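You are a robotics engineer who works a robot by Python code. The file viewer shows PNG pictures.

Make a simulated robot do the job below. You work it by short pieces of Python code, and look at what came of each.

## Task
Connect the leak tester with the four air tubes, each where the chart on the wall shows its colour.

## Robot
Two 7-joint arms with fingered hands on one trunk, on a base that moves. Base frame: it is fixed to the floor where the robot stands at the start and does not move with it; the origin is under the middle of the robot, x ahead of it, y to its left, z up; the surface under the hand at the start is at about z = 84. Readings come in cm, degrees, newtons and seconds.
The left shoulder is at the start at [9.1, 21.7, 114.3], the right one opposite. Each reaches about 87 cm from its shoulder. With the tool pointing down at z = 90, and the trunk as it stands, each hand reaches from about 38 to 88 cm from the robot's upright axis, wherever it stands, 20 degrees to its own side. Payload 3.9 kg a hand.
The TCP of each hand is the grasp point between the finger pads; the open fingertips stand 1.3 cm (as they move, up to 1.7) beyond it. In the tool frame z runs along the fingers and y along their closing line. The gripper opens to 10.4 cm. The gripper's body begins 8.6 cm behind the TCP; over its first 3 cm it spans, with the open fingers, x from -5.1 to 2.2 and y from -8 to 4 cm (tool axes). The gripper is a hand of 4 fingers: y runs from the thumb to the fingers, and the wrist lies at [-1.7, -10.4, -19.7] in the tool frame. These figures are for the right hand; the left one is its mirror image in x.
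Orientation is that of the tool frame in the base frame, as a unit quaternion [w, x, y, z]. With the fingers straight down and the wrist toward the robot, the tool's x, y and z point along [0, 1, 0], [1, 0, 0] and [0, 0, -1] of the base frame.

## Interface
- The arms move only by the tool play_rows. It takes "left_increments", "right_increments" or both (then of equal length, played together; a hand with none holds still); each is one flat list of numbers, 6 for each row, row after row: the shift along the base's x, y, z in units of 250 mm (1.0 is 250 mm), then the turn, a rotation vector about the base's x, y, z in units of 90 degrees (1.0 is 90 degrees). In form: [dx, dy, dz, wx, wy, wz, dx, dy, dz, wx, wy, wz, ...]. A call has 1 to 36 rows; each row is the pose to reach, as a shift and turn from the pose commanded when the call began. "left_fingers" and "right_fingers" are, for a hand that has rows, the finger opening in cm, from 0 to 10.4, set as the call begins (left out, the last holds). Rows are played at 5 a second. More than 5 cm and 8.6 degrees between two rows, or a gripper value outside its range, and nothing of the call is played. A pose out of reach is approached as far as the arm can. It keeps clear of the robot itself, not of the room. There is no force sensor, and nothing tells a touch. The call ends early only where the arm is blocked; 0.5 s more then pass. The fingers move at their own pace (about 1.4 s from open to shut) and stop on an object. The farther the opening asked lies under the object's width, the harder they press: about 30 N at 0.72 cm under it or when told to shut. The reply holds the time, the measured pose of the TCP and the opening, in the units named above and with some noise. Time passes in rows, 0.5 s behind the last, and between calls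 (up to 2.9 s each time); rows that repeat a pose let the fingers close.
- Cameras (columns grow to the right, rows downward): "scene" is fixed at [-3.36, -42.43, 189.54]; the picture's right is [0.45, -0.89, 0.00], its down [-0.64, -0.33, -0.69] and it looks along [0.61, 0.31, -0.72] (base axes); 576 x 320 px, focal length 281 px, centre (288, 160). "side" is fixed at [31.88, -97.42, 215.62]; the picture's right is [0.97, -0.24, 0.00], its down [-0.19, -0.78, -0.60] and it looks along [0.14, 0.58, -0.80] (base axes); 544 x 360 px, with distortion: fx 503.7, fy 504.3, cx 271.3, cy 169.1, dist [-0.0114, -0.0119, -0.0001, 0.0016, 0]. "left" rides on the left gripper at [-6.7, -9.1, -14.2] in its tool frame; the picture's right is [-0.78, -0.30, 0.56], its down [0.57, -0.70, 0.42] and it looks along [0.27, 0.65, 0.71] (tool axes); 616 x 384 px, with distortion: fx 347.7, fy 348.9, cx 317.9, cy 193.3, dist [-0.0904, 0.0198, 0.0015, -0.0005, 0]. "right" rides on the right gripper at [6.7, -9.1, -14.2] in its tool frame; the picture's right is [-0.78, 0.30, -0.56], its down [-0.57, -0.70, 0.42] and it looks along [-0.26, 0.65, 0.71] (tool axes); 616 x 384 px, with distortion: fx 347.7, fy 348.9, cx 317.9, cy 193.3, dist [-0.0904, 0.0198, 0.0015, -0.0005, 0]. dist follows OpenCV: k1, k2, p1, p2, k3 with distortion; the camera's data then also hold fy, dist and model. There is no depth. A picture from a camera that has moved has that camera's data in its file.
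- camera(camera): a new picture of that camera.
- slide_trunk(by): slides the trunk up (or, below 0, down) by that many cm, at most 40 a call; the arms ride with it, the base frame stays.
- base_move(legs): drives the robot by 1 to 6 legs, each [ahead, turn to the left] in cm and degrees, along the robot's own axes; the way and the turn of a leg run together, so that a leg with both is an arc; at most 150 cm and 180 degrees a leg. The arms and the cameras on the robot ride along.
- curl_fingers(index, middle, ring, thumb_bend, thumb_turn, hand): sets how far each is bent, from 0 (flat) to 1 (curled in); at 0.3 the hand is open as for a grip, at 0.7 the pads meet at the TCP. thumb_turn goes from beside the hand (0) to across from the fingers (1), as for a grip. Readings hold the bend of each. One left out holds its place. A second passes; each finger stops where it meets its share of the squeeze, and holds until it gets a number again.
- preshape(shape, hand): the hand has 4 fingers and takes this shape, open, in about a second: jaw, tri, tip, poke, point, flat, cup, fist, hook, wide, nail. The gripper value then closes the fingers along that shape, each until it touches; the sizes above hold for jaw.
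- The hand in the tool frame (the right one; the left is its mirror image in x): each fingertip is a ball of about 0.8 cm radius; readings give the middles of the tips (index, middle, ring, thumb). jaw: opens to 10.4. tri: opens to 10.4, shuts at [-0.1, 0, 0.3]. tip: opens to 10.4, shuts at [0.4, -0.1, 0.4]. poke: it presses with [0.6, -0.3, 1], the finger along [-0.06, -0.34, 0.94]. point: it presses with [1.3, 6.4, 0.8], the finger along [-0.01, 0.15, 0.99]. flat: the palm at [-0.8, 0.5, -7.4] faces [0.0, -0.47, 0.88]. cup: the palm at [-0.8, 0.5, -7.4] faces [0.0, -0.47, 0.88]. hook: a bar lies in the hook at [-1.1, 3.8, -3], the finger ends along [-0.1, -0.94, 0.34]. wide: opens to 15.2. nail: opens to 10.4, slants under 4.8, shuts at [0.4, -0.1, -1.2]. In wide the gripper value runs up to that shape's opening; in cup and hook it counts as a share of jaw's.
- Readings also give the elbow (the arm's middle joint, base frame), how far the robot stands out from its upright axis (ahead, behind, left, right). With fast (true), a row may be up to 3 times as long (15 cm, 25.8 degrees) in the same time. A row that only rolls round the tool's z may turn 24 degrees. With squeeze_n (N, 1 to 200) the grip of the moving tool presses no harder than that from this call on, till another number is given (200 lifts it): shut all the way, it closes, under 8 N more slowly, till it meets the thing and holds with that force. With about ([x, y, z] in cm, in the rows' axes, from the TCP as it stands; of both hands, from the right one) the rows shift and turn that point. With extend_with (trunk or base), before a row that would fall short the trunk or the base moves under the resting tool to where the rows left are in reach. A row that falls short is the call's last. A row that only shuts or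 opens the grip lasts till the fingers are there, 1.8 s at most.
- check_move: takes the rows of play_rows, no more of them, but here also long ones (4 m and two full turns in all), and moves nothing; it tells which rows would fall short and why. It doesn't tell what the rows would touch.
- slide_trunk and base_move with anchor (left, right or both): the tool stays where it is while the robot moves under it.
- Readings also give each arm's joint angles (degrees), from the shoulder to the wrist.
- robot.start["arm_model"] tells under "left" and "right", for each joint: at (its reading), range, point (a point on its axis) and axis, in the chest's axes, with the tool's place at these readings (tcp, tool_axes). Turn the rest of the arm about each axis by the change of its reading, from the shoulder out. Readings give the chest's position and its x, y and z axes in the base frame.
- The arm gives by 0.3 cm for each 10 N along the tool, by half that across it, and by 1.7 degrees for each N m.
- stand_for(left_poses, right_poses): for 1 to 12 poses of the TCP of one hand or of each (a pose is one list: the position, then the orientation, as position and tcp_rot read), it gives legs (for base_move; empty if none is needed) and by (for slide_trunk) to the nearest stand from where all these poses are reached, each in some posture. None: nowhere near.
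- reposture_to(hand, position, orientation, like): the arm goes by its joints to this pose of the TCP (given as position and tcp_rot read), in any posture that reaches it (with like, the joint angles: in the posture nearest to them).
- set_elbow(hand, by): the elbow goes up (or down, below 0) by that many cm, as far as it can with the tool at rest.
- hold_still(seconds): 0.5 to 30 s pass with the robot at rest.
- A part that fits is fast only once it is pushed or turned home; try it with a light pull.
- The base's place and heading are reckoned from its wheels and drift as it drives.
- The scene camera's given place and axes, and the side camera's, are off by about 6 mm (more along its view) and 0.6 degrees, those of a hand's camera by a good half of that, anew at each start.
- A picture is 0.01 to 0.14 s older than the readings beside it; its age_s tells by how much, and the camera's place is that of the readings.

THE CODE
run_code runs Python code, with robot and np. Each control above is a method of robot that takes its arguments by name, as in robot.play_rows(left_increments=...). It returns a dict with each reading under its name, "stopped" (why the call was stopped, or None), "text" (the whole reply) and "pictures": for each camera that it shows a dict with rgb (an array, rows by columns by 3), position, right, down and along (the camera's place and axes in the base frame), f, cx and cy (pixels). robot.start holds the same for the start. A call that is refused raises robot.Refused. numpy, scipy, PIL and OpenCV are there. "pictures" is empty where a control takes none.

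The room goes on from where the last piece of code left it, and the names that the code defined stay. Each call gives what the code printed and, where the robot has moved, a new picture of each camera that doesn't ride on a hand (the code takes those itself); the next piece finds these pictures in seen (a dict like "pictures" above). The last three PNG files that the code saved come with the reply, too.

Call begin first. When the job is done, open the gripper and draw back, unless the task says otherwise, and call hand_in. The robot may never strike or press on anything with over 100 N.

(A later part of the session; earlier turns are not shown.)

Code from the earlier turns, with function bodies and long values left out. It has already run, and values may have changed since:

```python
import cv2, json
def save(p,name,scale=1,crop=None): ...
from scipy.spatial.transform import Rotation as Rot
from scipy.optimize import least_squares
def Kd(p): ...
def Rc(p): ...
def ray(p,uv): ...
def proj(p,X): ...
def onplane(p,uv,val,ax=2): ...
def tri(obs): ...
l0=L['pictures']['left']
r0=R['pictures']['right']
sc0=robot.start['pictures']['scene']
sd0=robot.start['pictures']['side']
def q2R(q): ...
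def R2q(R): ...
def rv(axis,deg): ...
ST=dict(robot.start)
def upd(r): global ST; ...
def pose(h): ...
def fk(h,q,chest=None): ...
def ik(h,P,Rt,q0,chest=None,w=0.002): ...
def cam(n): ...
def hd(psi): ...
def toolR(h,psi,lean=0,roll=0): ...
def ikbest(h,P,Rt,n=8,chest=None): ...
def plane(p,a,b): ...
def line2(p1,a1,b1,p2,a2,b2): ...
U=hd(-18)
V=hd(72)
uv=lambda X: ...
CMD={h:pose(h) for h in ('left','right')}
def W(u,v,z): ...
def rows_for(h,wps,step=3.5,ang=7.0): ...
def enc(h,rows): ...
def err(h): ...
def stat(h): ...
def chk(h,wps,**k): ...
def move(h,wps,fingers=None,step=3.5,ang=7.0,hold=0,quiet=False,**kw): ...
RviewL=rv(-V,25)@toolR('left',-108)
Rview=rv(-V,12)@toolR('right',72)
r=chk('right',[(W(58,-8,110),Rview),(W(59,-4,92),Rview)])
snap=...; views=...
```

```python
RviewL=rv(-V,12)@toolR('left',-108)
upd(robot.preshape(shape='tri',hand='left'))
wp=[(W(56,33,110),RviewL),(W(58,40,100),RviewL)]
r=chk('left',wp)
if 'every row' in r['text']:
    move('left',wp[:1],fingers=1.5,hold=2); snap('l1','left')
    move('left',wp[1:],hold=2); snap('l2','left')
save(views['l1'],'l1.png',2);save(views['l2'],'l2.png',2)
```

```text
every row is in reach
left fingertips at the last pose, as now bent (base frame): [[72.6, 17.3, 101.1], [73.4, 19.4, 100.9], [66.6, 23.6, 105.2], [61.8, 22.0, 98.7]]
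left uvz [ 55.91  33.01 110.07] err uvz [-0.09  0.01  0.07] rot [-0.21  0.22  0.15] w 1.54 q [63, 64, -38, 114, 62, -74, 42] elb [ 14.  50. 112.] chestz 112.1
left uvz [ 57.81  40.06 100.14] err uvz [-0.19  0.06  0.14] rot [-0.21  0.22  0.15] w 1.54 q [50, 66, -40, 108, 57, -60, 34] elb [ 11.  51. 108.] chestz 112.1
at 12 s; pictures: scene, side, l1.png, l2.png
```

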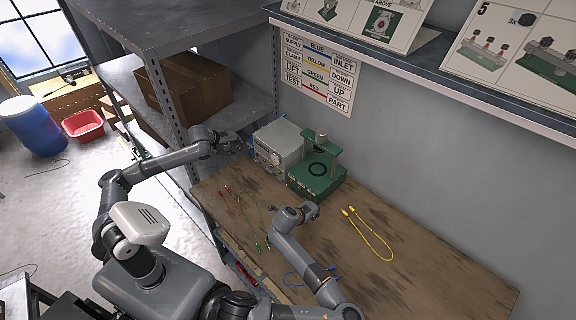

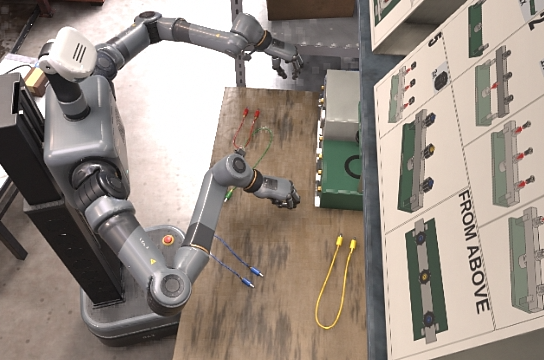

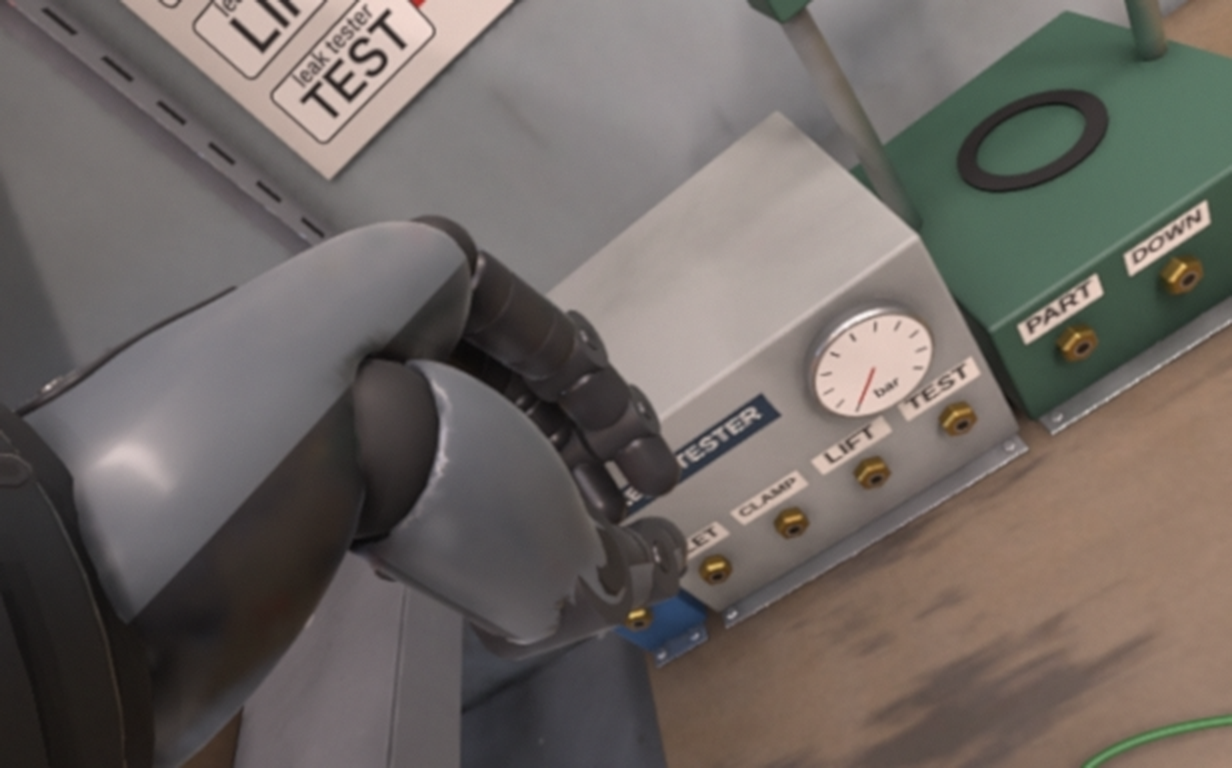

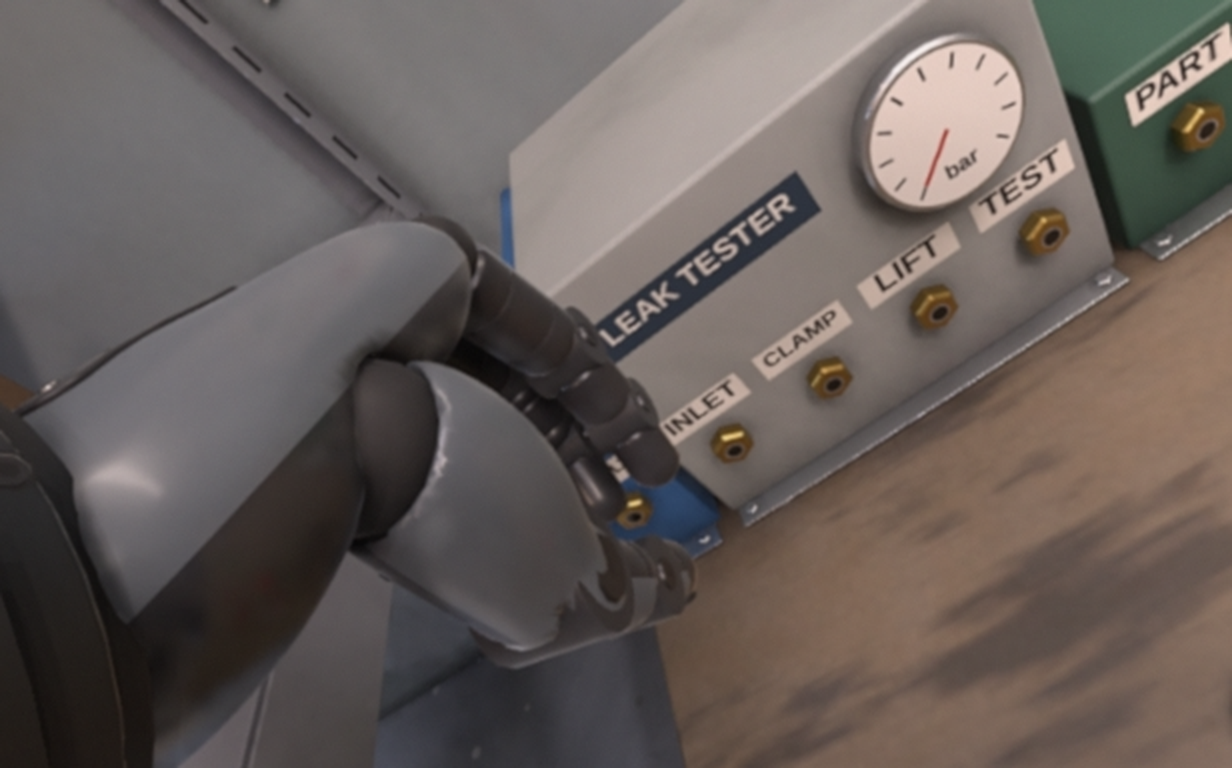

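```python
def armpts(h):
    p,R_,pts=fk(h,ST[h+'_joint angles']);print(h,'joints uvz',[uv(x).round().tolist() for x in pts[3:]],'fk err',p-pose(h)[0])
armpts('left')
Ra=rv([0,0,1],35)@RviewL
Rb=toolR('left',-18,20,15)
wp=[(W(58,35,100),RviewL),(W(60,38,96),Ra),(W(62,38,94),Rb)]
r=chk('left',wp)
if 'every row' in r['text']:
    move('left',wp[:2],hold=2); snap('l3','left');armpts('left')
    move('left',wp[2:],hold=2); snap('l4','left');armpts('left')
    save(views['l3'],'l1.png',2);save(views['l4'],'l2.png',2)
```

```text
left joints uvz [[11.0, 51.0, 108.0], [22.0, 48.0, 110.0], [44.0, 42.0, 117.0], [48.0, 42.0, 114.0]] fk err [ 0.06 -0.13  0.  ]
every row is in reach
left fingertips at the last pose, as now bent (base frame): [[71.9, 18.2, 93.5], [70.1, 18.5, 92.9], [66.3, 18.9, 98.1], [70.1, 15.5, 94.2]]
left uvz [59.77 38.02 96.02] err uvz [-0.23  0.02  0.02] rot [0.07 0.23 0.11] w 1.54 q [55, 50, -50, 103, 27, -84, 73] elb [ 17.  47. 105.] chestz 112.1
left joints uvz [[17.0, 46.0, 104.0], [27.0, 42.0, 105.0], [47.0, 31.0, 113.0], [51.0, 33.0, 110.0]] fk err [ 0.03 -0.17  0.04]
left uvz [61.78 38.06 94.12] err uvz [-0.22  0.06  0.12] rot [0.05 0.14 0.15] w 1.54 q [56, 32, -37, 85, 31, -104, 119] elb [ 22.  41. 101.] chestz 112.37
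left joints uvz [[22.0, 41.0, 101.0], [33.0, 38.0, 104.0], [54.0, 33.0, 114.0], [55.0, 35.0, 109.0]] fk err [ 0.03  0.03 -0.06]
at 16 s; pictures: scene, side, l1.png, l2.png
```

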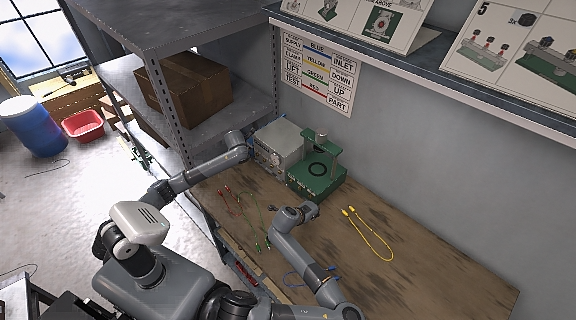

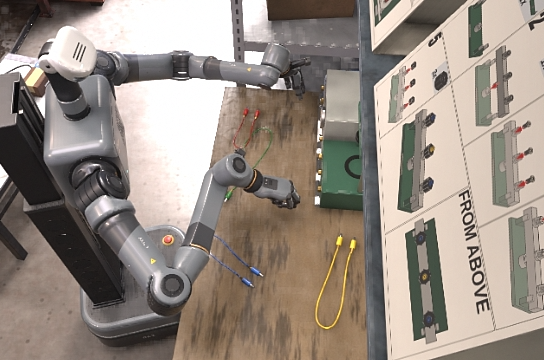

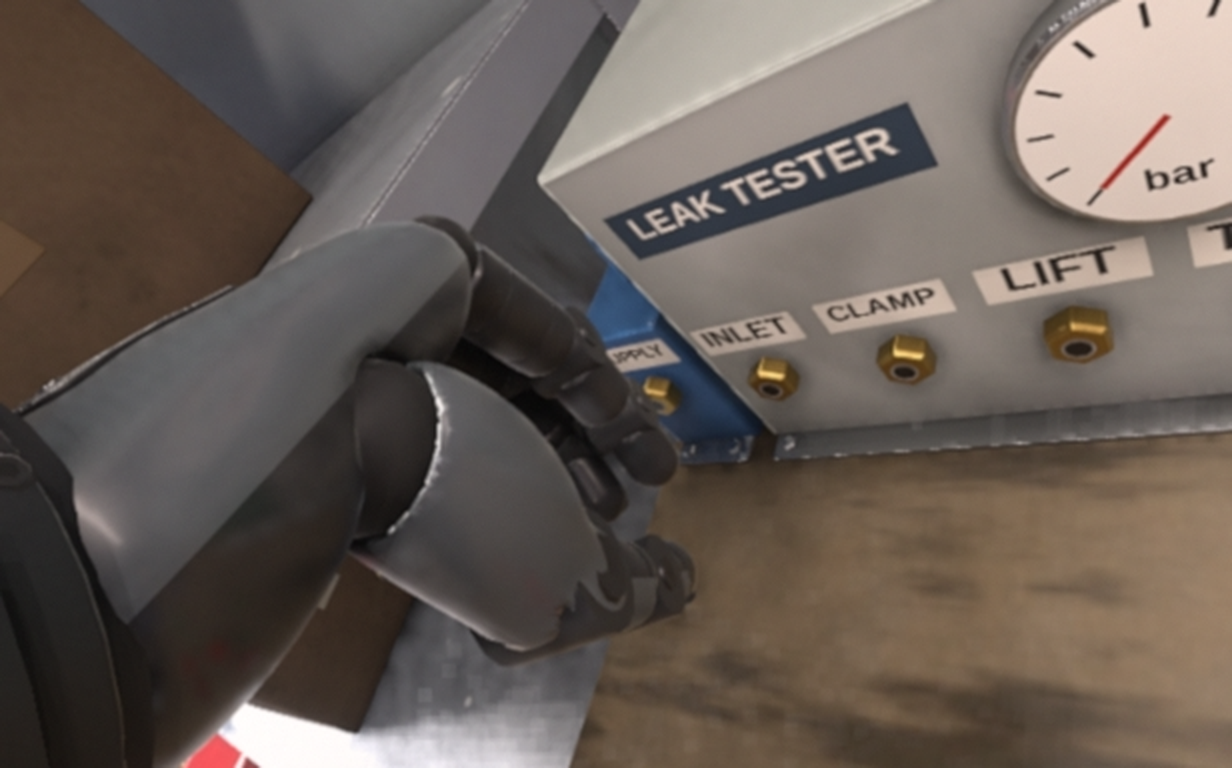

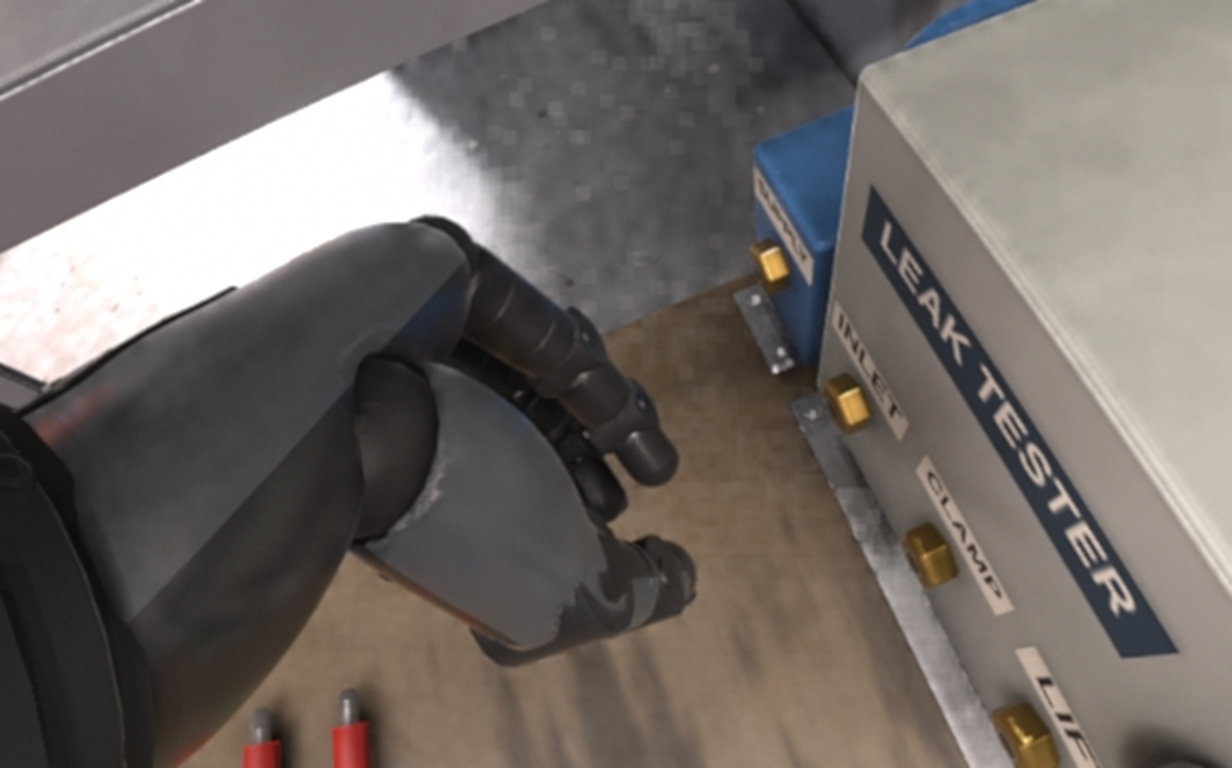

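```python
move('left',[(W(58,40,108),Rb)],hold=2); snap('l5','left')
cands={'r2':(W(60,4,91),Rview),'r3':(W(61,12,93),rv([0,0,1],8)@Rview),'r4':(W(59,2,97),rv([0,0,1],35)@Rview),'r5':(W(60,-1,92),rv([0,0,1],-35)@Rview),'r6':(W(60,-2,94),toolR('right',-18,20,20))}
for n,w in cands.items():
    r=chk('right',[w])
    if 'every row' in r['text']:
        move('right',[w],hold=2);snap(n,'right');armpts('right')
def sheet(names,fn,cols=2,sc=1):
    ims=[views[n]['rgb'] for n in names if n in views]
    while len(ims)%cols: ims.append(np.zeros_like(ims[0]))
    save(np.vstack([np.hstack(ims[i:i+cols]) for i in range(0,len(ims),cols)]),fn,sc)
sheet(['l5']+list(cands),'sheet.png')
```

```text
left uvz [ 57.99  40.05 107.98] err uvz [-0.01  0.05 -0.02] rot [0.15 0.39 0.04] w 1.54 q [68, 44, -35, 92, 47, -116, 119] elb [ 22.  44. 109.] chestz 111.75
every row is in reach
right fingertips at the last pose, as now bent (base frame): [[60.0, -14.4, 90.9], [59.4, -16.2, 90.9], [55.6, -17.0, 96.1], [56.9, -14.2, 90.3]]
right uvz [59.98  4.01 90.9 ] err uvz [-0.02  0.01 -0.1 ] rot [0.06 0.17 0.09] w 1.58 q [45, 55, -56, 124, 19, -92, 87] elb [ 38. -31. 102.] chestz 112.3
right joints uvz [[39.0, -31.0, 102.0], [41.0, -21.0, 102.0], [46.0, 2.0, 108.0], [50.0, 2.0, 104.0]] fk err [-0.08  0.03  0.04]
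every row is in reach
right fingertips at the last pose, as now bent (base frame): [[63.4, -6.9, 92.9], [63.0, -8.8, 92.9], [59.4, -10.1, 98.1], [60.2, -7.1, 92.3]]
right uvz [60.95 12.1  92.92] err uvz [-0.05  0.1  -0.08] rot [ 0.11 -0.2   0.14] w 1.58 q [54, 45, -59, 114, 21, -89, 81] elb [ 41. -25. 103.] chestz 112.34
right joints uvz [[41.0, -25.0, 103.0], [44.0, -14.0, 103.0], [47.0, 8.0, 110.0], [51.0, 9.0, 106.0]] fk err [ 0.04 -0.12 -0.03]
every row is in reach
right fingertips at the last pose, as now bent (base frame): [[58.0, -15.1, 96.9], [58.5, -16.9, 96.9], [55.9, -19.7, 102.1], [55.3, -16.7, 96.3]]
right uvz [59.11  2.18 96.9 ] err uvz [ 0.11  0.18 -0.1 ] rot [-0.17  0.2  -0.07] w 1.58 q [40, 76, -41, 132, 45, -60, 54] elb [ 35. -39. 109.] chestz 112.05
right joints uvz [[35.0, -39.0, 109.0], [39.0, -29.0, 109.0], [48.0, -7.0, 114.0], [52.0, -5.0, 110.0]] fk err [-0.14 -0.   -0.02]
every row is in reach
right fingertips at the last pose, as now bent (base frame): [[58.3, -20.2, 91.9], [56.8, -21.4, 91.9], [53.3, -19.8, 97.1], [55.8, -18.3, 91.3]]
right uvz [59.97 -0.99 92.1 ] err uvz [-0.03  0.01  0.1 ] rot [ 0.25 -0.1  -0.18] w 1.58 q [62, 56, -68, 120, 36, -115, 120] elb [ 42. -29. 108.] chestz 112.11
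right joints uvz [[42.0, -29.0, 108.0], [44.0, -18.0, 106.0], [47.0, 6.0, 109.0], [51.0, 3.0, 105.0]] fk err [ 0.01  0.06 -0.14]
right hand would fall short: row 10 (row 10: joint 6, 7 at its end (1 is at the shoulder); short by 0.4 cm and 8.0 degrees; another posture of the arm reaches the last pose; with extend_with the robot looks for a place from which the rows are in reach)
right fingertips at the last pose, as now bent (base frame): [[56.8, -22.0, 93.3], [55.2, -21.2, 92.7], [51.8, -19.7, 98.0], [57.0, -18.9, 94.2]]
at 25 s; pictures: scene, side, sheet.png
```

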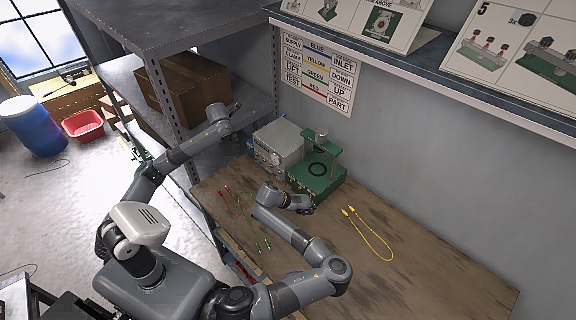

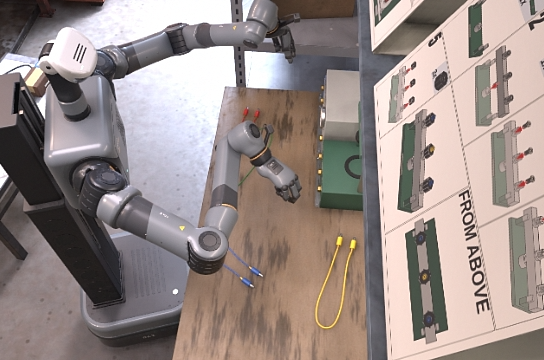

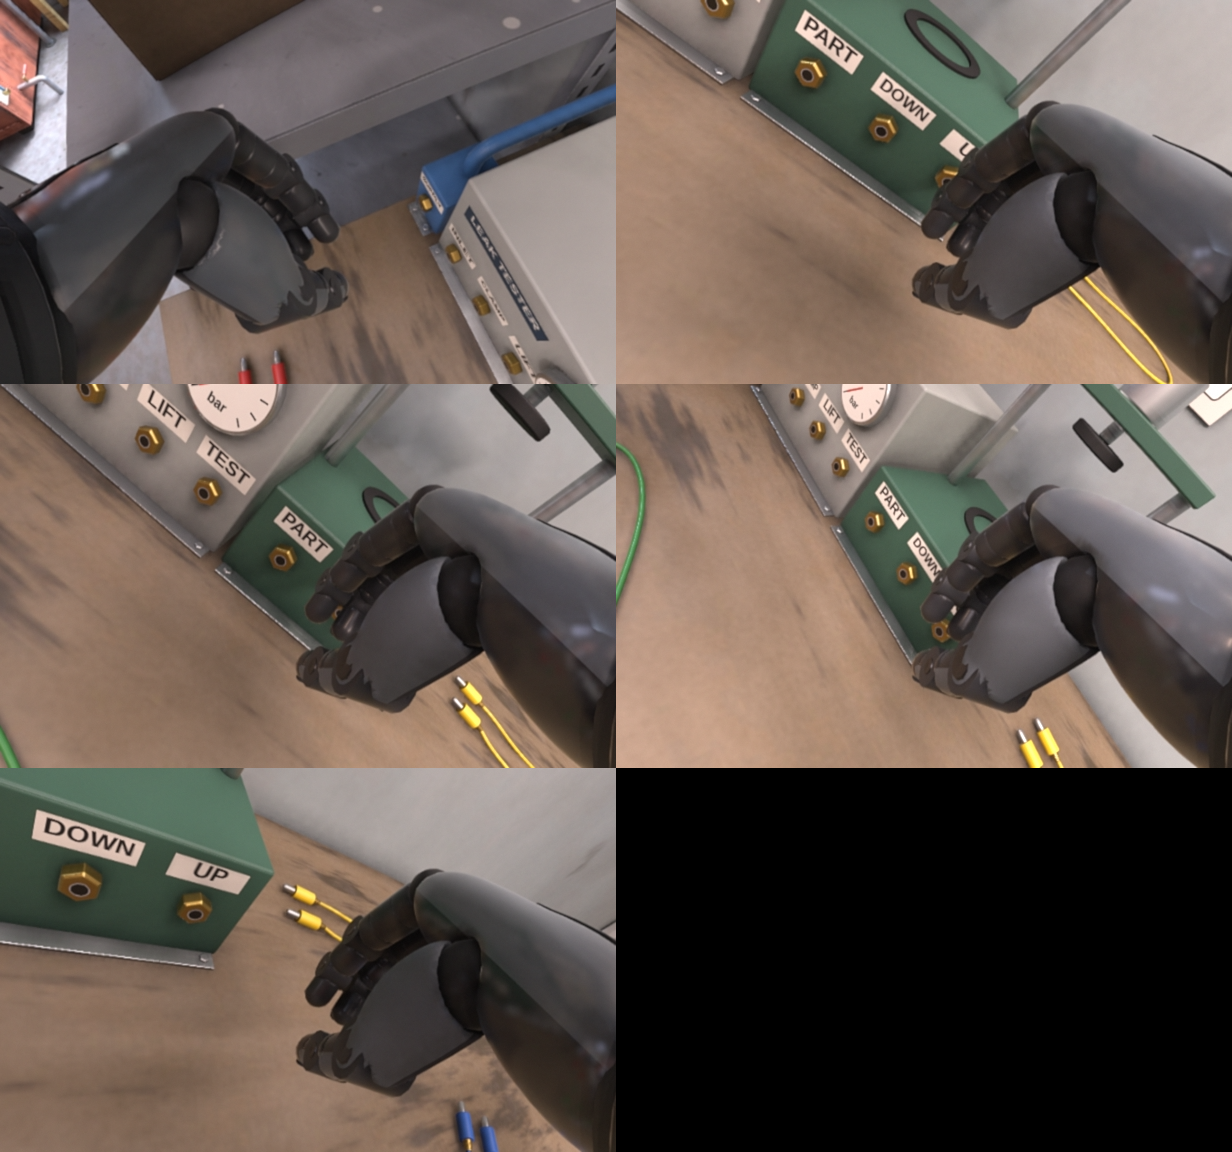

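```python
l0['tcp']=(np.array(robot.start['left_position']),q2R(robot.start['left_tcp_rot']));l0['h']='left';views['l0']=l0
r0['tcp']=(np.array(robot.start['right_position']),q2R(robot.start['right_tcp_rot']));r0['h']='right';views['r0']=r0
def rect(p,C,ex,ey,hw,hh,res):
    xs=np.arange(-hw,hw+1e-6,res);ys=np.arange(-hh,hh+1e-6,res)
    X=C+xs[None,:,None]*ex+ys[:,None,None]*ey
    Xc=(X.reshape(-1,3)-np.array(p['position']))@Rc(p)
    K,d=Kd(p);z=np.maximum(Xc[:,2],1e-3);x=Xc[:,0]/z;y=Xc[:,1]/z;r2=x*x+y*y
    g=1+d[0]*r2+d[1]*r2*r2
    xd=x*g+2*d[2]*x*y+d[3]*(r2+2*x*x);yd=y*g+d[2]*(r2+2*y*y)+2*d[3]*x*y
    mx=(K[0,0]*xd+K[0,2]).reshape(X.shape[:2]).astype(np.float32);my=(K[1,1]*yd+K[1,2]).reshape(X.shape[:2]).astype(np.float32)
    return cv2.remap(p['rgb'],mx,my,cv2.INTER_CUBIC)
Z=np.array([0,0,1.])
man={'UP':{'r1':(485/2,237/2),'r5':(194,909-768)},'DOWN':{'r1':(341/2,128/2),'r5':(79,889-768),'r2':(880-616,130),'l1':(1186/2,279/2)},
'PART':{'r1':(188/2,13/2),'r2':(809-616,76),'r3':(279,561-384),'l2':(1207/2,129/2)},'TEST':{'r3':(203,494-384),'l2':(1050/2,236/2),'l1':(961/2,423/2)},
'LIFT':{'l2':(940/2,313/2),'l3':(1078/2,348/2),'r3':(145,442-384)},'CLAMP':{'l2':(835/2,384/2),'l3':(905/2,372/2),'l1':(794/2,527/2)},'INLET':{'l2':(735/2,450/2),'l3':(771/2,389/2),'l1':(717/2,575/2)}}
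PORT={}
for n,o in man.items():
    X,e=tri([(views[k],v) for k,v in o.items()]);PORT[n]=X;print(n,uv(X),e)
ims=[rect(views[k],W(69,25,90),-V,-Z,26,4,0.04) for k in ['l1','l2','l3','r1','r2','r3']]
save(np.vstack(ims),'a.png')
```

```text
UP [69.1   3.46 89.56] [0.18, 0.18]
DOWN [69.28  9.73 89.18] [0.08, 0.32, 0.15, 0.38]
PART [69.59 15.99 89.  ] [0.12, 0.24, 0.15, 0.42]
TEST [69.48 23.49 88.93] [0.33, 0.24, 0.13]
LIFT [69.39 29.14 88.99] [0.22, 0.24, 0.46]
CLAMP [69.24 34.68 88.97] [0.08, 0.12, 0.19]
INLET [69.28 40.25 88.99] [0.07, 0.06, 0.13]
at 25 s; pictures: a.png
```

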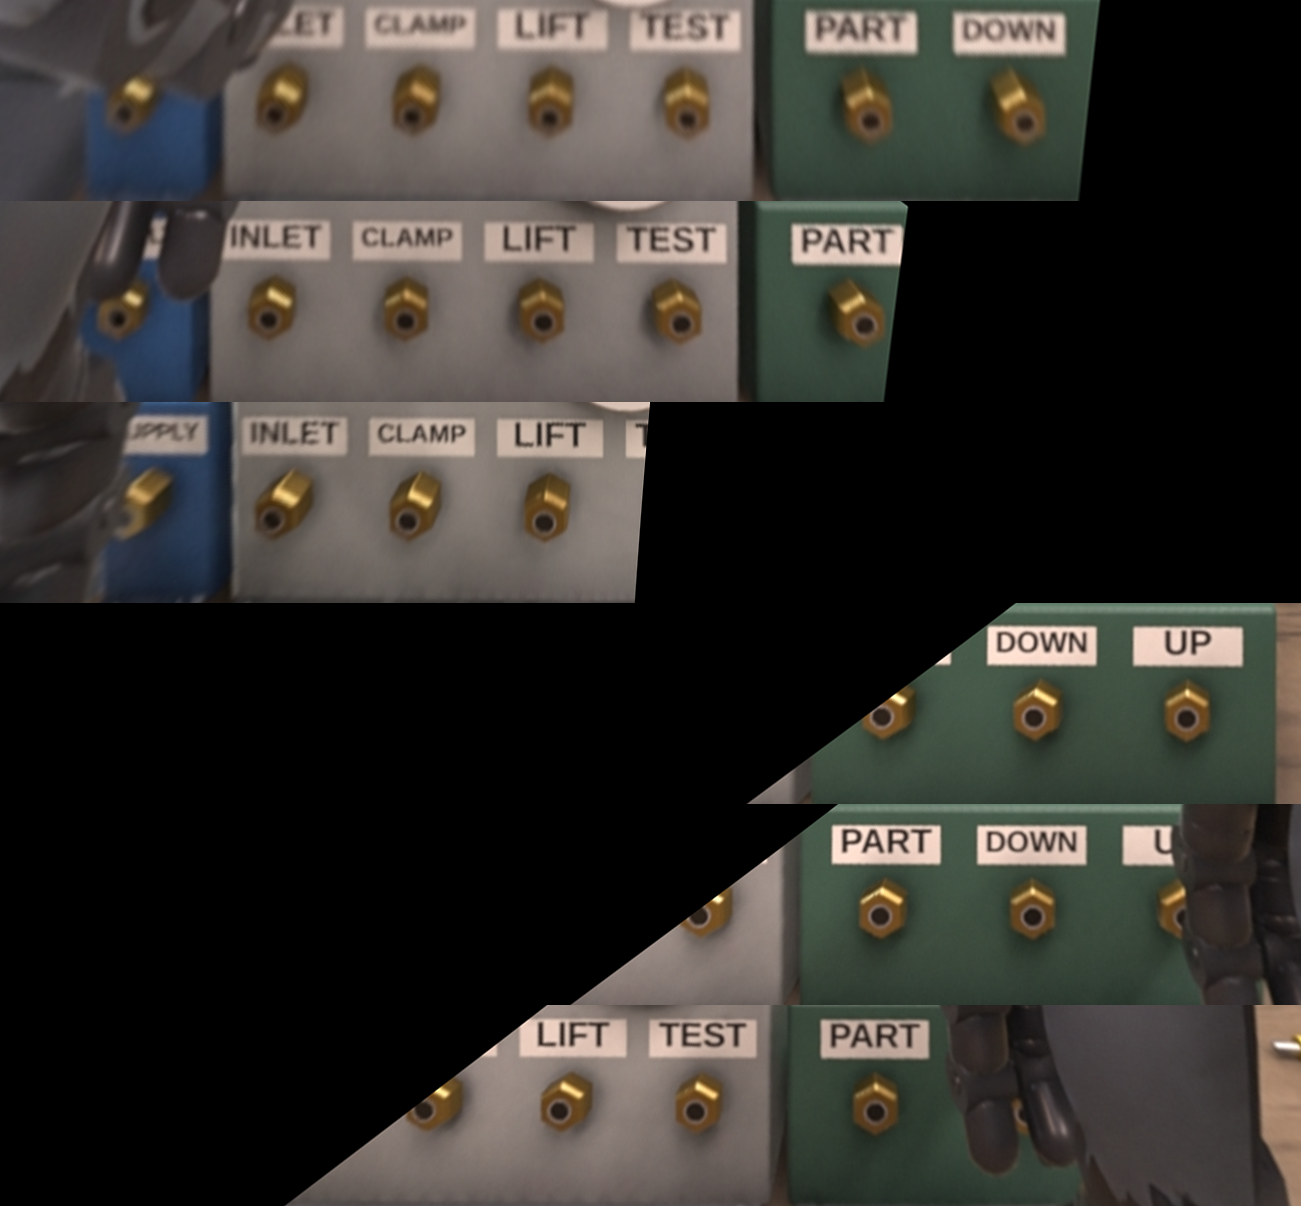

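```python
from scipy import ndimage as ndi
PORT['SUPPLY']=W(69.3,46.3,89.0)
names=['SUPPLY','INLET','CLAMP','LIFT','TEST','PART','DOWN','UP']
CAL={'left':np.zeros(6),'right':np.zeros(6)}
def corr(p,c=None):
    if 'h' not in p: return p
    c=CAL[p['h']] if c is None else c
    q=dict(p);R_=Rc(p);q['position']=np.array(p['position'])+R_@c[:3]
    R2=R_@Rot.from_rotvec(np.radians(c[3:])).as_matrix();q['right'],q['down'],q['along']=R2.T;return q
def peak(a):
    i=int(np.argmax(a))
    if i==0 or i==len(a)-1: return None
    return i+0.5*(a[i-1]-a[i+1])/(a[i-1]-2*a[i]+a[i+1])
def find_hole(p,X,sr=0.9):
    res=0.025;im=rect(p,X,-V,-Z,sr+0.7,sr+0.7,res).astype(np.float32)
    g=im.mean(2);xs=np.arange(-0.7,0.7001,res);rr=np.hypot(*np.meshgrid(xs,xs))
    T=np.where(rr<0.37,0.,np.where(rr<0.5,1.,0.75)).astype(np.float32);T=ndi.gaussian_filter(T,2.5)
    m=(rr<0.62).astype(np.float32)
    c=np.nan_to_num(cv2.matchTemplate(g,T,cv2.TM_CCOEFF_NORMED,mask=m),nan=0,posinf=0,neginf=0)
    iy,ix=np.unravel_index(c.argmax(),c.shape);a=peak(c[iy]);b=peak(c[:,ix])
    if a is None or b is None: return None,0,im
    return X+(a*res-sr)*(-V)+(b*res-sr)*(-Z),float(c.max()),im
def find_label(p,X):
    res=0.025;im=rect(p,X,-V,-Z,3.0,1.6,res).astype(np.float32);g=ndi.gaussian_filter(im[...,0],1.5)
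    cx,cy=120,64
    gx=np.gradient(g,axis=1);gy=np.gradient(g,axis=0)
    Hh,Wd=30,88
    # coarse rectangle search
    sx=ndi.uniform_filter1d(gx,50,axis=0);sy=ndi.uniform_filter1d(gy,160,axis=1);best=(-1e9,0,0)
    for dy in range(-28,29):
        for dx in range(-28,29):
            s=min(sx[cy+dy,cx+dx-Wd],-sx[cy+dy,cx+dx+Wd])+min(sy[cy+dy-Hh,cx+dx],-sy[cy+dy+Hh,cx+dx])
            if s>best[0]: best=(s,dx,dy)
    x,y=cx+best[1],cy+best[2];w=4
    e=[peak(sx[y,x-Wd-w:x-Wd+w+1]),peak(-sx[y,x+Wd-w:x+Wd+w+1]),peak(sy[y-Hh-w:y-Hh+w+1,x]),peak(-sy[y+Hh-w:y+Hh+w+1,x])]
    if any(k is None for k in e): return None,0,im
    xm=x+(e[0]+e[1])/2-w;ym=y+(e[2]+e[3])/2-w
    return X+(xm-cx)*res*(-V)+(ym-cy)*res*(-Z),(round(float(best[0]),1),round((2*Wd+e[1]-e[0])*res,2),round((2*Hh+e[3]-e[2])*res,2)),im
LAB={n:W(70.3,uv(PORT[n])[1],91.6) for n in names}
visH={'l1':'INLET CLAMP LIFT TEST PART DOWN','l2':'SUPPLY INLET CLAMP LIFT TEST PART','l3':'INLET CLAMP LIFT','r1':'PART DOWN UP','r2':'PART DOWN','r3':'LIFT TEST PART','r4':'CLAMP LIFT TEST PART DOWN UP','r5':'DOWN UP'}
visL={'l0':'TEST PART DOWN UP','l1':'CLAMP LIFT TEST PART DOWN','l2':'CLAMP LIFT TEST','l3':'INLET CLAMP LIFT','l4':'SUPPLY INLET CLAMP','r0':'PART DOWN UP','r1':'DOWN UP','r2':'PART DOWN','r3':'LIFT TEST PART','r4':'LIFT TEST PART','r5':'DOWN UP'}
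def detect(verbose=True):
    obs=[]
    for k,s in visH.items():
        for n in s.split():
            p=corr(views[k]);X,sc,_=find_hole(p,PORT[n])
            if verbose: print(k,n,None if X is None else uv(X),round(sc,2))
            if X is not None and sc>0.75: obs.append((k,'H'+n,proj(p,X)))
    for k,s in visL.items():
        for n in s.split():
            p=corr(views[k]);X,sc,_=find_label(p,LAB[n])
            if verbose: print(k,'L',n,None if X is None else uv(X),sc)
            if X is not None: obs.append((k,'L'+n,proj(p,X)))
    return obs
obs=detect()
```

```text
l1 INLET [69.28 40.16 89.05] 0.9
l1 CLAMP [69.24 34.6  89.01] 0.89
l1 LIFT [69.39 29.08 88.74] 0.92
l1 TEST [69.48 23.46 88.59] 0.92
l1 PART [69.59 15.94 88.38] 0.96
l1 DOWN [69.28  9.83 88.7 ] 0.96
l2 SUPPLY [69.3  46.47 89.  ] 0.92
l2 INLET [69.28 40.36 88.97] 0.93
l2 CLAMP [69.24 34.82 88.95] 0.96
l2 LIFT [69.39 29.2  88.75] 0.97
l2 TEST [69.48 23.55 88.6 ] 0.97
l2 PART [69.59 15.98 88.43] 0.95
l3 INLET [69.28 40.41 88.93] 0.89
l3 CLAMP [69.24 34.86 88.92] 0.92
l3 LIFT [69.39 29.34 88.67] 0.94
r1 PART [69.59 16.06 89.02] 0.66
r1 DOWN [69.28  9.74 89.23] 0.93
r1 UP [69.1   3.56 89.31] 0.95
r2 PART [69.59 15.95 89.14] 0.94
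r2 DOWN [69.28  9.69 89.31] 0.93
r3 LIFT [69.39 28.87 89.48] 0.91
r3 TEST [69.48 23.35 89.38] 0.96
r3 PART [69.59 15.97 89.27] 0.95
r4 CLAMP [69.24 34.96 89.31] 0.89
r4 LIFT [69.39 29.57 89.16] 0.93
r4 TEST [69.48 24.03 89.07] 0.94
r4 PART [69.59 16.64 88.94] 0.96
r4 DOWN [69.28 10.21 89.16] 0.96
r4 UP [69.1   3.95 89.28] 0.97
r5 DOWN [69.28  9.4  89.19] 0.89
r5 UP [69.1   3.2  89.35] 0.91
l0 L TEST None 0
l0 L PART None 0
l0 L DOWN None 0
l0 L UP None 0
l1 L CLAMP None 0
l1 L LIFT None 0
l1 L TEST None 0
l1 L PART None 0
l1 L DOWN None 0
l2 L CLAMP None 0
l2 L LIFT None 0
l2 L TEST None 0
l3 L INLET None 0
l3 L CLAMP None 0
l3 L LIFT None 0
l4 L SUPPLY None 0
l4 L INLET None 0
l4 L CLAMP None 0
r0 L PART None 0
r0 L DOWN None 0
r0 L UP None 0
r1 L DOWN None 0
r1 L UP None 0
r2 L PART None 0
r2 L DOWN None 0
r3 L LIFT [70.3  28.8  91.93] (13.6, np.float32(4.54), np.float32(1.62))
r3 L TEST None 0
r3 L PART None 0
r4 L LIFT None 0
r4 L TEST None 0
r4 L PART None 0
r5 L DOWN None 0
r5 L UP None 0
at 25 s; pictures: none, as the robot has not moved
```

```python
def find_label(p,X):
    res=0.025;im=rect(p,X,-V,-Z,3.4,1.9,res).astype(np.float32);g=ndi.gaussian_filter(im[...,0],1.5)
    cx,cy=136,76
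    gx=np.gradient(g,axis=1);gy=np.gradient(g,axis=0)
    Hh,Wd=32,91
    sx=ndi.uniform_filter1d(gx,50,axis=0);sy=ndi.uniform_filter1d(gy,160,axis=1)
    dy,dx=np.mgrid[-34:35,-34:35]
    s=np.minimum(sx[cy+dy,cx+dx-Wd],-sx[cy+dy,cx+dx+Wd])+np.minimum(sy[cy+dy-Hh,cx+dx],-sy[cy+dy+Hh,cx+dx])
    i=s.argmax();x,y=cx+dx.flat[i],cy+dy.flat[i];w=6
    e=[peak(sx[y,x-Wd-w:x-Wd+w+1]),peak(-sx[y,x+Wd-w:x+Wd+w+1]),peak(sy[y-Hh-w:y-Hh+w+1,x]),peak(-sy[y+Hh-w:y+Hh+w+1,x])]
    if any(k is None for k in e): return None,0,im
    xm=x+(e[0]+e[1])/2-w;ym=y+(e[2]+e[3])/2-w
    return X+(xm-cx)*res*(-V)+(ym-cy)*res*(-Z),np.array([s.max(),(2*Wd+e[1]-e[0])*res,(2*Hh+e[3]-e[2])*res]),im
def BA(obs,sp=0.03,sa=0.08):
    fe=sorted({o[1] for o in obs});vs=sorted({o[0] for o in obs})
    x0=np.r_[CAL['left'],CAL['right'],np.concatenate([(PORT if f[0]=='H' else LAB)[f[1:]] for f in fe]),np.zeros(6*len(vs))]
    def f(x,pr=False):
        c={'left':x[:6],'right':x[6:12]};P=x[12:12+3*len(fe)].reshape(-1,3);D=x[12+3*len(fe):].reshape(-1,6);r=[]
        ps={k:corr(views[k],c[views[k]['h']]+D[i]) for i,k in enumerate(vs)}
        for k,n,u_ in obs:
            e=proj(ps[k],P[fe.index(n)])-u_;r+=list(e/0.25)
            if pr and np.linalg.norm(e)>0.5: print(k,n,e)
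        if pr: print('rms px',0.25*np.sqrt(np.mean(np.square(r))));print(dict(zip(vs,D.round(3).tolist())))
        r+=list(x[:12]/np.tile([.3,.3,.3,.35,.35,.35],2));r+=list((D/[sp,sp,sp,sa,sa,sa]).ravel())
        return np.array(r)
    s=least_squares(f,x0,loss='soft_l1',f_scale=2);f(s.x,True)
    CAL['left'],CAL['right']=s.x[:6],s.x[6:12];sd=np.sqrt(np.diag(np.linalg.inv(s.jac.T@s.jac)))
    print(CAL,sd[:12])
    for i,n in enumerate(fe): (PORT if n[0]=='H' else LAB)[n[1:]]=s.x[12+3*i:15+3*i]
    for n in names: print(n,uv(PORT[n]),uv(LAB[n]))
LAB={n:W(70.5,uv(PORT[n])[1],91.7) for n in names}
obs=detect(False);print(len(obs));BA(obs)
```

```text
53
rms px 0.07673101733340444
{'l1': [-0.006, 0.015, 0.004, -0.057, -0.029, 0.065], 'l2': [-0.008, -0.014, -0.001, 0.051, -0.022, -0.064], 'l3': [0.035, 0.003, -0.016, 0.004, 0.145, 0.028], 'l4': [-0.021, -0.008, 0.008, 0.02, -0.061, -0.006], 'r1': [0.01, -0.006, -0.017, 0.045, 0.018, -0.028], 'r2': [-0.009, -0.015, -0.007, 0.048, -0.036, 0.019], 'r3': [-0.012, -0.0, -0.006, 0.005, -0.047, -0.005], 'r4': [0.023, 0.015, 0.013, -0.079, 0.134, 0.007], 'r5': [-0.009, 0.005, 0.013, -0.046, -0.023, 0.031]}
code13:28: RuntimeWarning: invalid value encountered in sqrt
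  CAL['left'],CAL['right']=s.x[:6],s.x[6:12];sd=np.sqrt(np.diag(np.linalg.inv(s.jac.T@s.jac)))
{'left': array([-0.43, -0.69, -0.97,  0.41,  0.  ,  0.51]), 'right': array([ 0.22, -0.15, -0.74, -0.48,  0.38,  0.55])} [0.18 0.12 0.17 0.19 0.2  0.18 0.16 0.15 0.15 0.2  0.21 0.16]
SUPPLY [ 52.04  36.57 107.32] [82.44 70.87 58.97]
INLET [69.55 40.05 89.94] [70.11 39.59 92.85]
CLAMP [69.42 34.42 89.94] [70.44 34.38 92.35]
LIFT [69.27 28.79 89.97] [70.3  28.76 92.38]
TEST [69.15 23.18 89.96] [70.16 23.14 92.38]
PART [69.   15.78 89.94] [70.01 15.74 92.36]
DOWN [68.87  9.57 89.92] [69.91  9.54 92.32]
UP [68.65  3.38 89.99] [69.69  3.34 92.37]
at 25 s; pictures: none, as the robot has not moved
```

```python
def tips(h):
    P,R_=pose(h);return P+np.array(ST[h+'_fingertips'])@R_.T
def circ(p,X,r,n=40):
    o=np.array(p['position']);d=X-o;d/=np.linalg.norm(d);a=np.cross(d,[0.3,0.2,1]);a/=np.linalg.norm(a);b=np.cross(d,a)
    t=np.linspace(0,2*np.pi,n);return proj(p,X+r*(np.cos(t)[:,None]*a+np.sin(t)[:,None]*b))
def zoom(p,c,hw,hh,s,lines=(),pts=()):
    x0,y0=int(round(c[0]-hw)),int(round(c[1]-hh))
    M=np.array([[s,0,(-x0+0.5)*s-0.5],[0,s,(-y0+0.5)*s-0.5]])
    im=cv2.warpAffine(p['rgb'],M,(2*hw*s,2*hh*s),flags=cv2.INTER_CUBIC)
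    T=lambda q:np.atleast_2d(q)@M[:,:2].T+M[:,2]
    for l,col in lines: cv2.polylines(im,[(T(l)*16).astype(np.int32)],False,col,1,cv2.LINE_AA,4)
    for q,col in pts:
        for x in T(q): cv2.circle(im,(int(x[0]*16),int(x[1]*16)),32,col,-1,cv2.LINE_AA,4)
    zoom.last=(x0,y0,s);return im
def gam(p,g=0.6):
    q=dict(p);q['rgb']=(255*(p['rgb']/255.)**g).astype(np.uint8);return q
out=[]
for h in ['left','right']:
    p=snap('tmp',h);T=tips(h)
    ls=[(circ(p,T[i],0.8),(255,0,0)) for i in (0,1,3)]+[(circ(corr(p),T[i],0.8),(0,255,0)) for i in (0,1,3)]
    out.append(zoom(gam(p),proj(p,pose(h)[0]),55,60,6,ls))
save(np.hstack(out),'a.png')
```

```text
at 25 s; pictures: a.png
```

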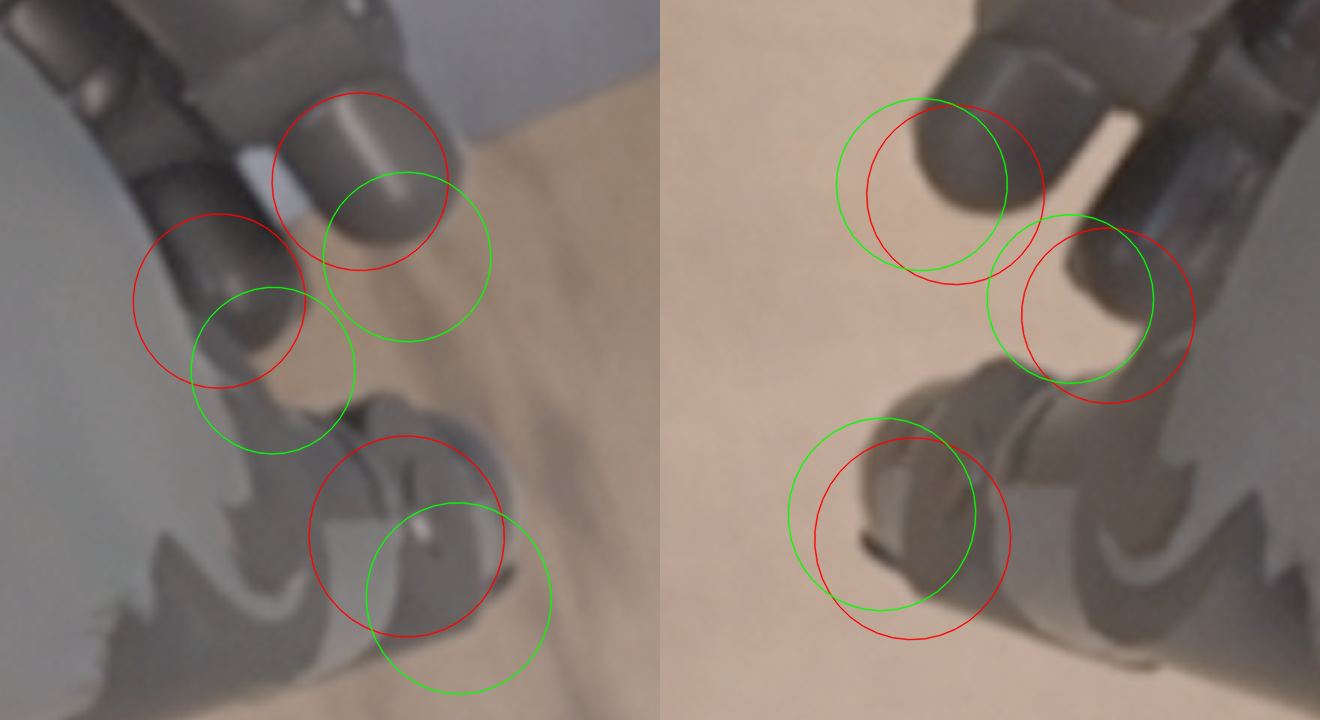

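```python
BOX={'table':((33,-70,0),(95,48.5,84)),'tester':((70,20.5,84),(90,43,100.5)),'gauge':((68.6,22.5,93),(71,30,100)),'fix':((70,-0.5,84),(90,19.5,93.5)),'bridge':((76,-1,84),(85,20,116)),
'sup':((70,43,84),(78,49,94)),'rack':((37,49.5,0),(95,140,200)),'wall':((91,-100,0),(120,100,250)),'shelf':((68,-100,150),(95,50,200))}
def hand_sph(h,P,R_):
    s=1 if h=='right' else -1
    S=[((0,0,-0.5),1.6),((-1,4,-3),1.5),((1,4,-3),1.5),((0,-4,-3),1.5),((0,-6,-8),2.5),((-3,3,-7),2.2),((0.5,3,-7.5),2.2),((-1.3,-2,-11),3.8),((-1.7,-7,-15),4),((-1.7,-10.4,-19.7),5),((6.7,-9.1,-14.2),3.2),((6.7,-10.5,-16),3.2)]
    return [(P+R_@(np.array(c)*[s,1,1]),r) for c,r in S]
def arm_sph(h,q,chest=None):
    _,_,pts=fk(h,q,chest);o=[]
    for a,b,r in ((pts[2],pts[3],5.5),(pts[3],pts[5],5),(pts[5],pts[6],5.5)):
        for t in np.linspace(0,1,6): o.append((a+(b-a)*t,r))
    return o
def clear(S):
    best=(99,None)
    for c,r in S:
        x=uv(c)
        for n,(lo,hi) in BOX.items():
            d=np.linalg.norm(np.maximum(0,np.maximum(np.array(lo)-x,x-np.array(hi))))-r
            if d<best[0]: best=(round(float(d),1),n,x.round().tolist())
    return best
def other(h): return 'left' if h=='right' else 'right'
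def predict(h,wps,verbose=True):
    q=np.array(ST[h+'_joint angles']);worst=(99,);mo=99;me=0
    o=other(h);So=hand_sph(o,*pose(o))+arm_sph(o,ST[o+'_joint angles'])
    Co=np.array([c for c,r in So]);ro=np.array([r for c,r in So])
    for P,Rt in rows_for(h,wps,5,12):
        q,e=ik(h,P,Rt,q,w=0.02);me=max(me,e)
        S=hand_sph(h,P,Rt)+arm_sph(h,q);c=clear(S)
        if c[0]<worst[0]: worst=c
        for c_,r_ in S: mo=min(mo,(np.linalg.norm(Co-c_,axis=1)-ro-r_).min())
    if verbose: print(h,'clear',worst,'other arm',round(mo,1),'ikerr',round(me,2),'q',q.round())
    return worst[0],mo,me
def reach(h,wps,**k):
    rows=rows_for(h,wps,**k)
    if len(rows)>36: rows=[rows[int(i)] for i in np.linspace(0,len(rows)-1,36)]
    t=robot.check_move(**{h+'_increments':enc(h,rows)})['text']
    if 'every row' not in t: print(t.split('\n')[0])
    return 'every row' in t
def go(h,wps,minc=2,**kw):
    c,mo,e=predict(h,wps)
    if c<minc or mo<2: print('NOT MOVED: clearance');return False
    if not reach(h,wps): print('NOT MOVED: reach');return False
    return move(h,wps,**kw)
def campose(h,P,Rt):
    s=1 if h=='right' else -1
    p=views[h[0]+'1'];P0,R0=p['tcp'];q=dict(p);D=Rt@R0.T
    q['position']=P+D@(np.array(p['position'])-P0);q['right'],q['down'],q['along']=(D@Rc(p)).T;return q
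def lookpose(h,Rt,X,px,dist):
    q=campose(h,np.zeros(3),Rt);o,v=ray(q,px);return X-v*dist-o
PORT.update({n:W(69.3,v,89.1) for n,v in zip(names,[46.45,40.3,34.75,29.15,23.5,16.0,9.75,3.5])})
LAB={n:PORT[n]+U*1.03+Z*2.42 for n in names};CAL={'left':np.zeros(6),'right':np.zeros(6)}
c2={'r6':(rv(U,-30)@Rview,(230,130),30),'r7':(rv(U,25)@Rview,(200,130),28),'r8':(rv(-V,25)@Rview,(200,220),26),'r9':(rv(-V,-18)@Rview,(220,70),30)}
for n,(Rt,px,d) in c2.items():
    P=lookpose('right',Rt,PORT['DOWN'],px,d);print(n,uv(P))
    if go('right',[(P,Rt)],hold=2): snap(n,'right')
sheet(list(c2),'sheet.png')
```

```text
r6 [56.86  5.81 97.96]
right clear (6.7, 'fix', [63.0, 1.0, 97.0]) other arm 15.5 ikerr 0.03 q [  84.   49.  -82.  119.   44. -113.   85.]
right uvz [56.88  5.75 97.85] err uvz [ 0.02 -0.06 -0.11] rot [-0.06 -0.14 -0.17] w 1.58 q [94, 51, -92, 120, 51, -107, 91] elb [ 44. -21. 120.] chestz 112.24
r7 [59.39 -1.25 90.08]
right clear (4.9, 'table', [59.0, -1.0, 91.0]) other arm 19.2 ikerr 0.07 q [ 63.  90. -89. 134.  11. -50. 128.]
right uvz [59.39 -1.11 89.98] err uvz [-0.    0.14 -0.1 ] rot [ 0.15  0.04 -0.03] w 1.58 q [60, 89, -88, 133, 10, -50, 129] elb [ 34. -41. 117.] chestz 112.95
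r8 [61.54  4.05 94.41]
right clear (6.0, 'fix', [63.0, -2.0, 95.0]) other arm 26.0 ikerr 0.04 q [ 70.  64. -93. 126.  -1. -90. 114.]
right uvz [61.48  4.04 94.3 ] err uvz [-0.06 -0.01 -0.11] rot [-0.12 -0.1  -0.07] w 1.58 q [70, 64, -93, 126, -1, -90, 114] elb [ 41. -31. 113.] chestz 112.85
r9 [56.8  -1.48 95.96]
right clear (7.9, 'fix', [63.0, 4.0, 99.0]) other arm 24.2 ikerr 0.04 q [ 77.  81. -76. 132.  63. -79.  91.]
right uvz [56.85 -1.38 95.92] err uvz [ 0.05  0.1  -0.04] rot [ 0.22 -0.06  0.24] w 1.58 q [79, 82, -77, 132, 63, -78, 91] elb [ 37. -37. 120.] chestz 112.61
at 32 s; pictures: scene, side, sheet.png
```

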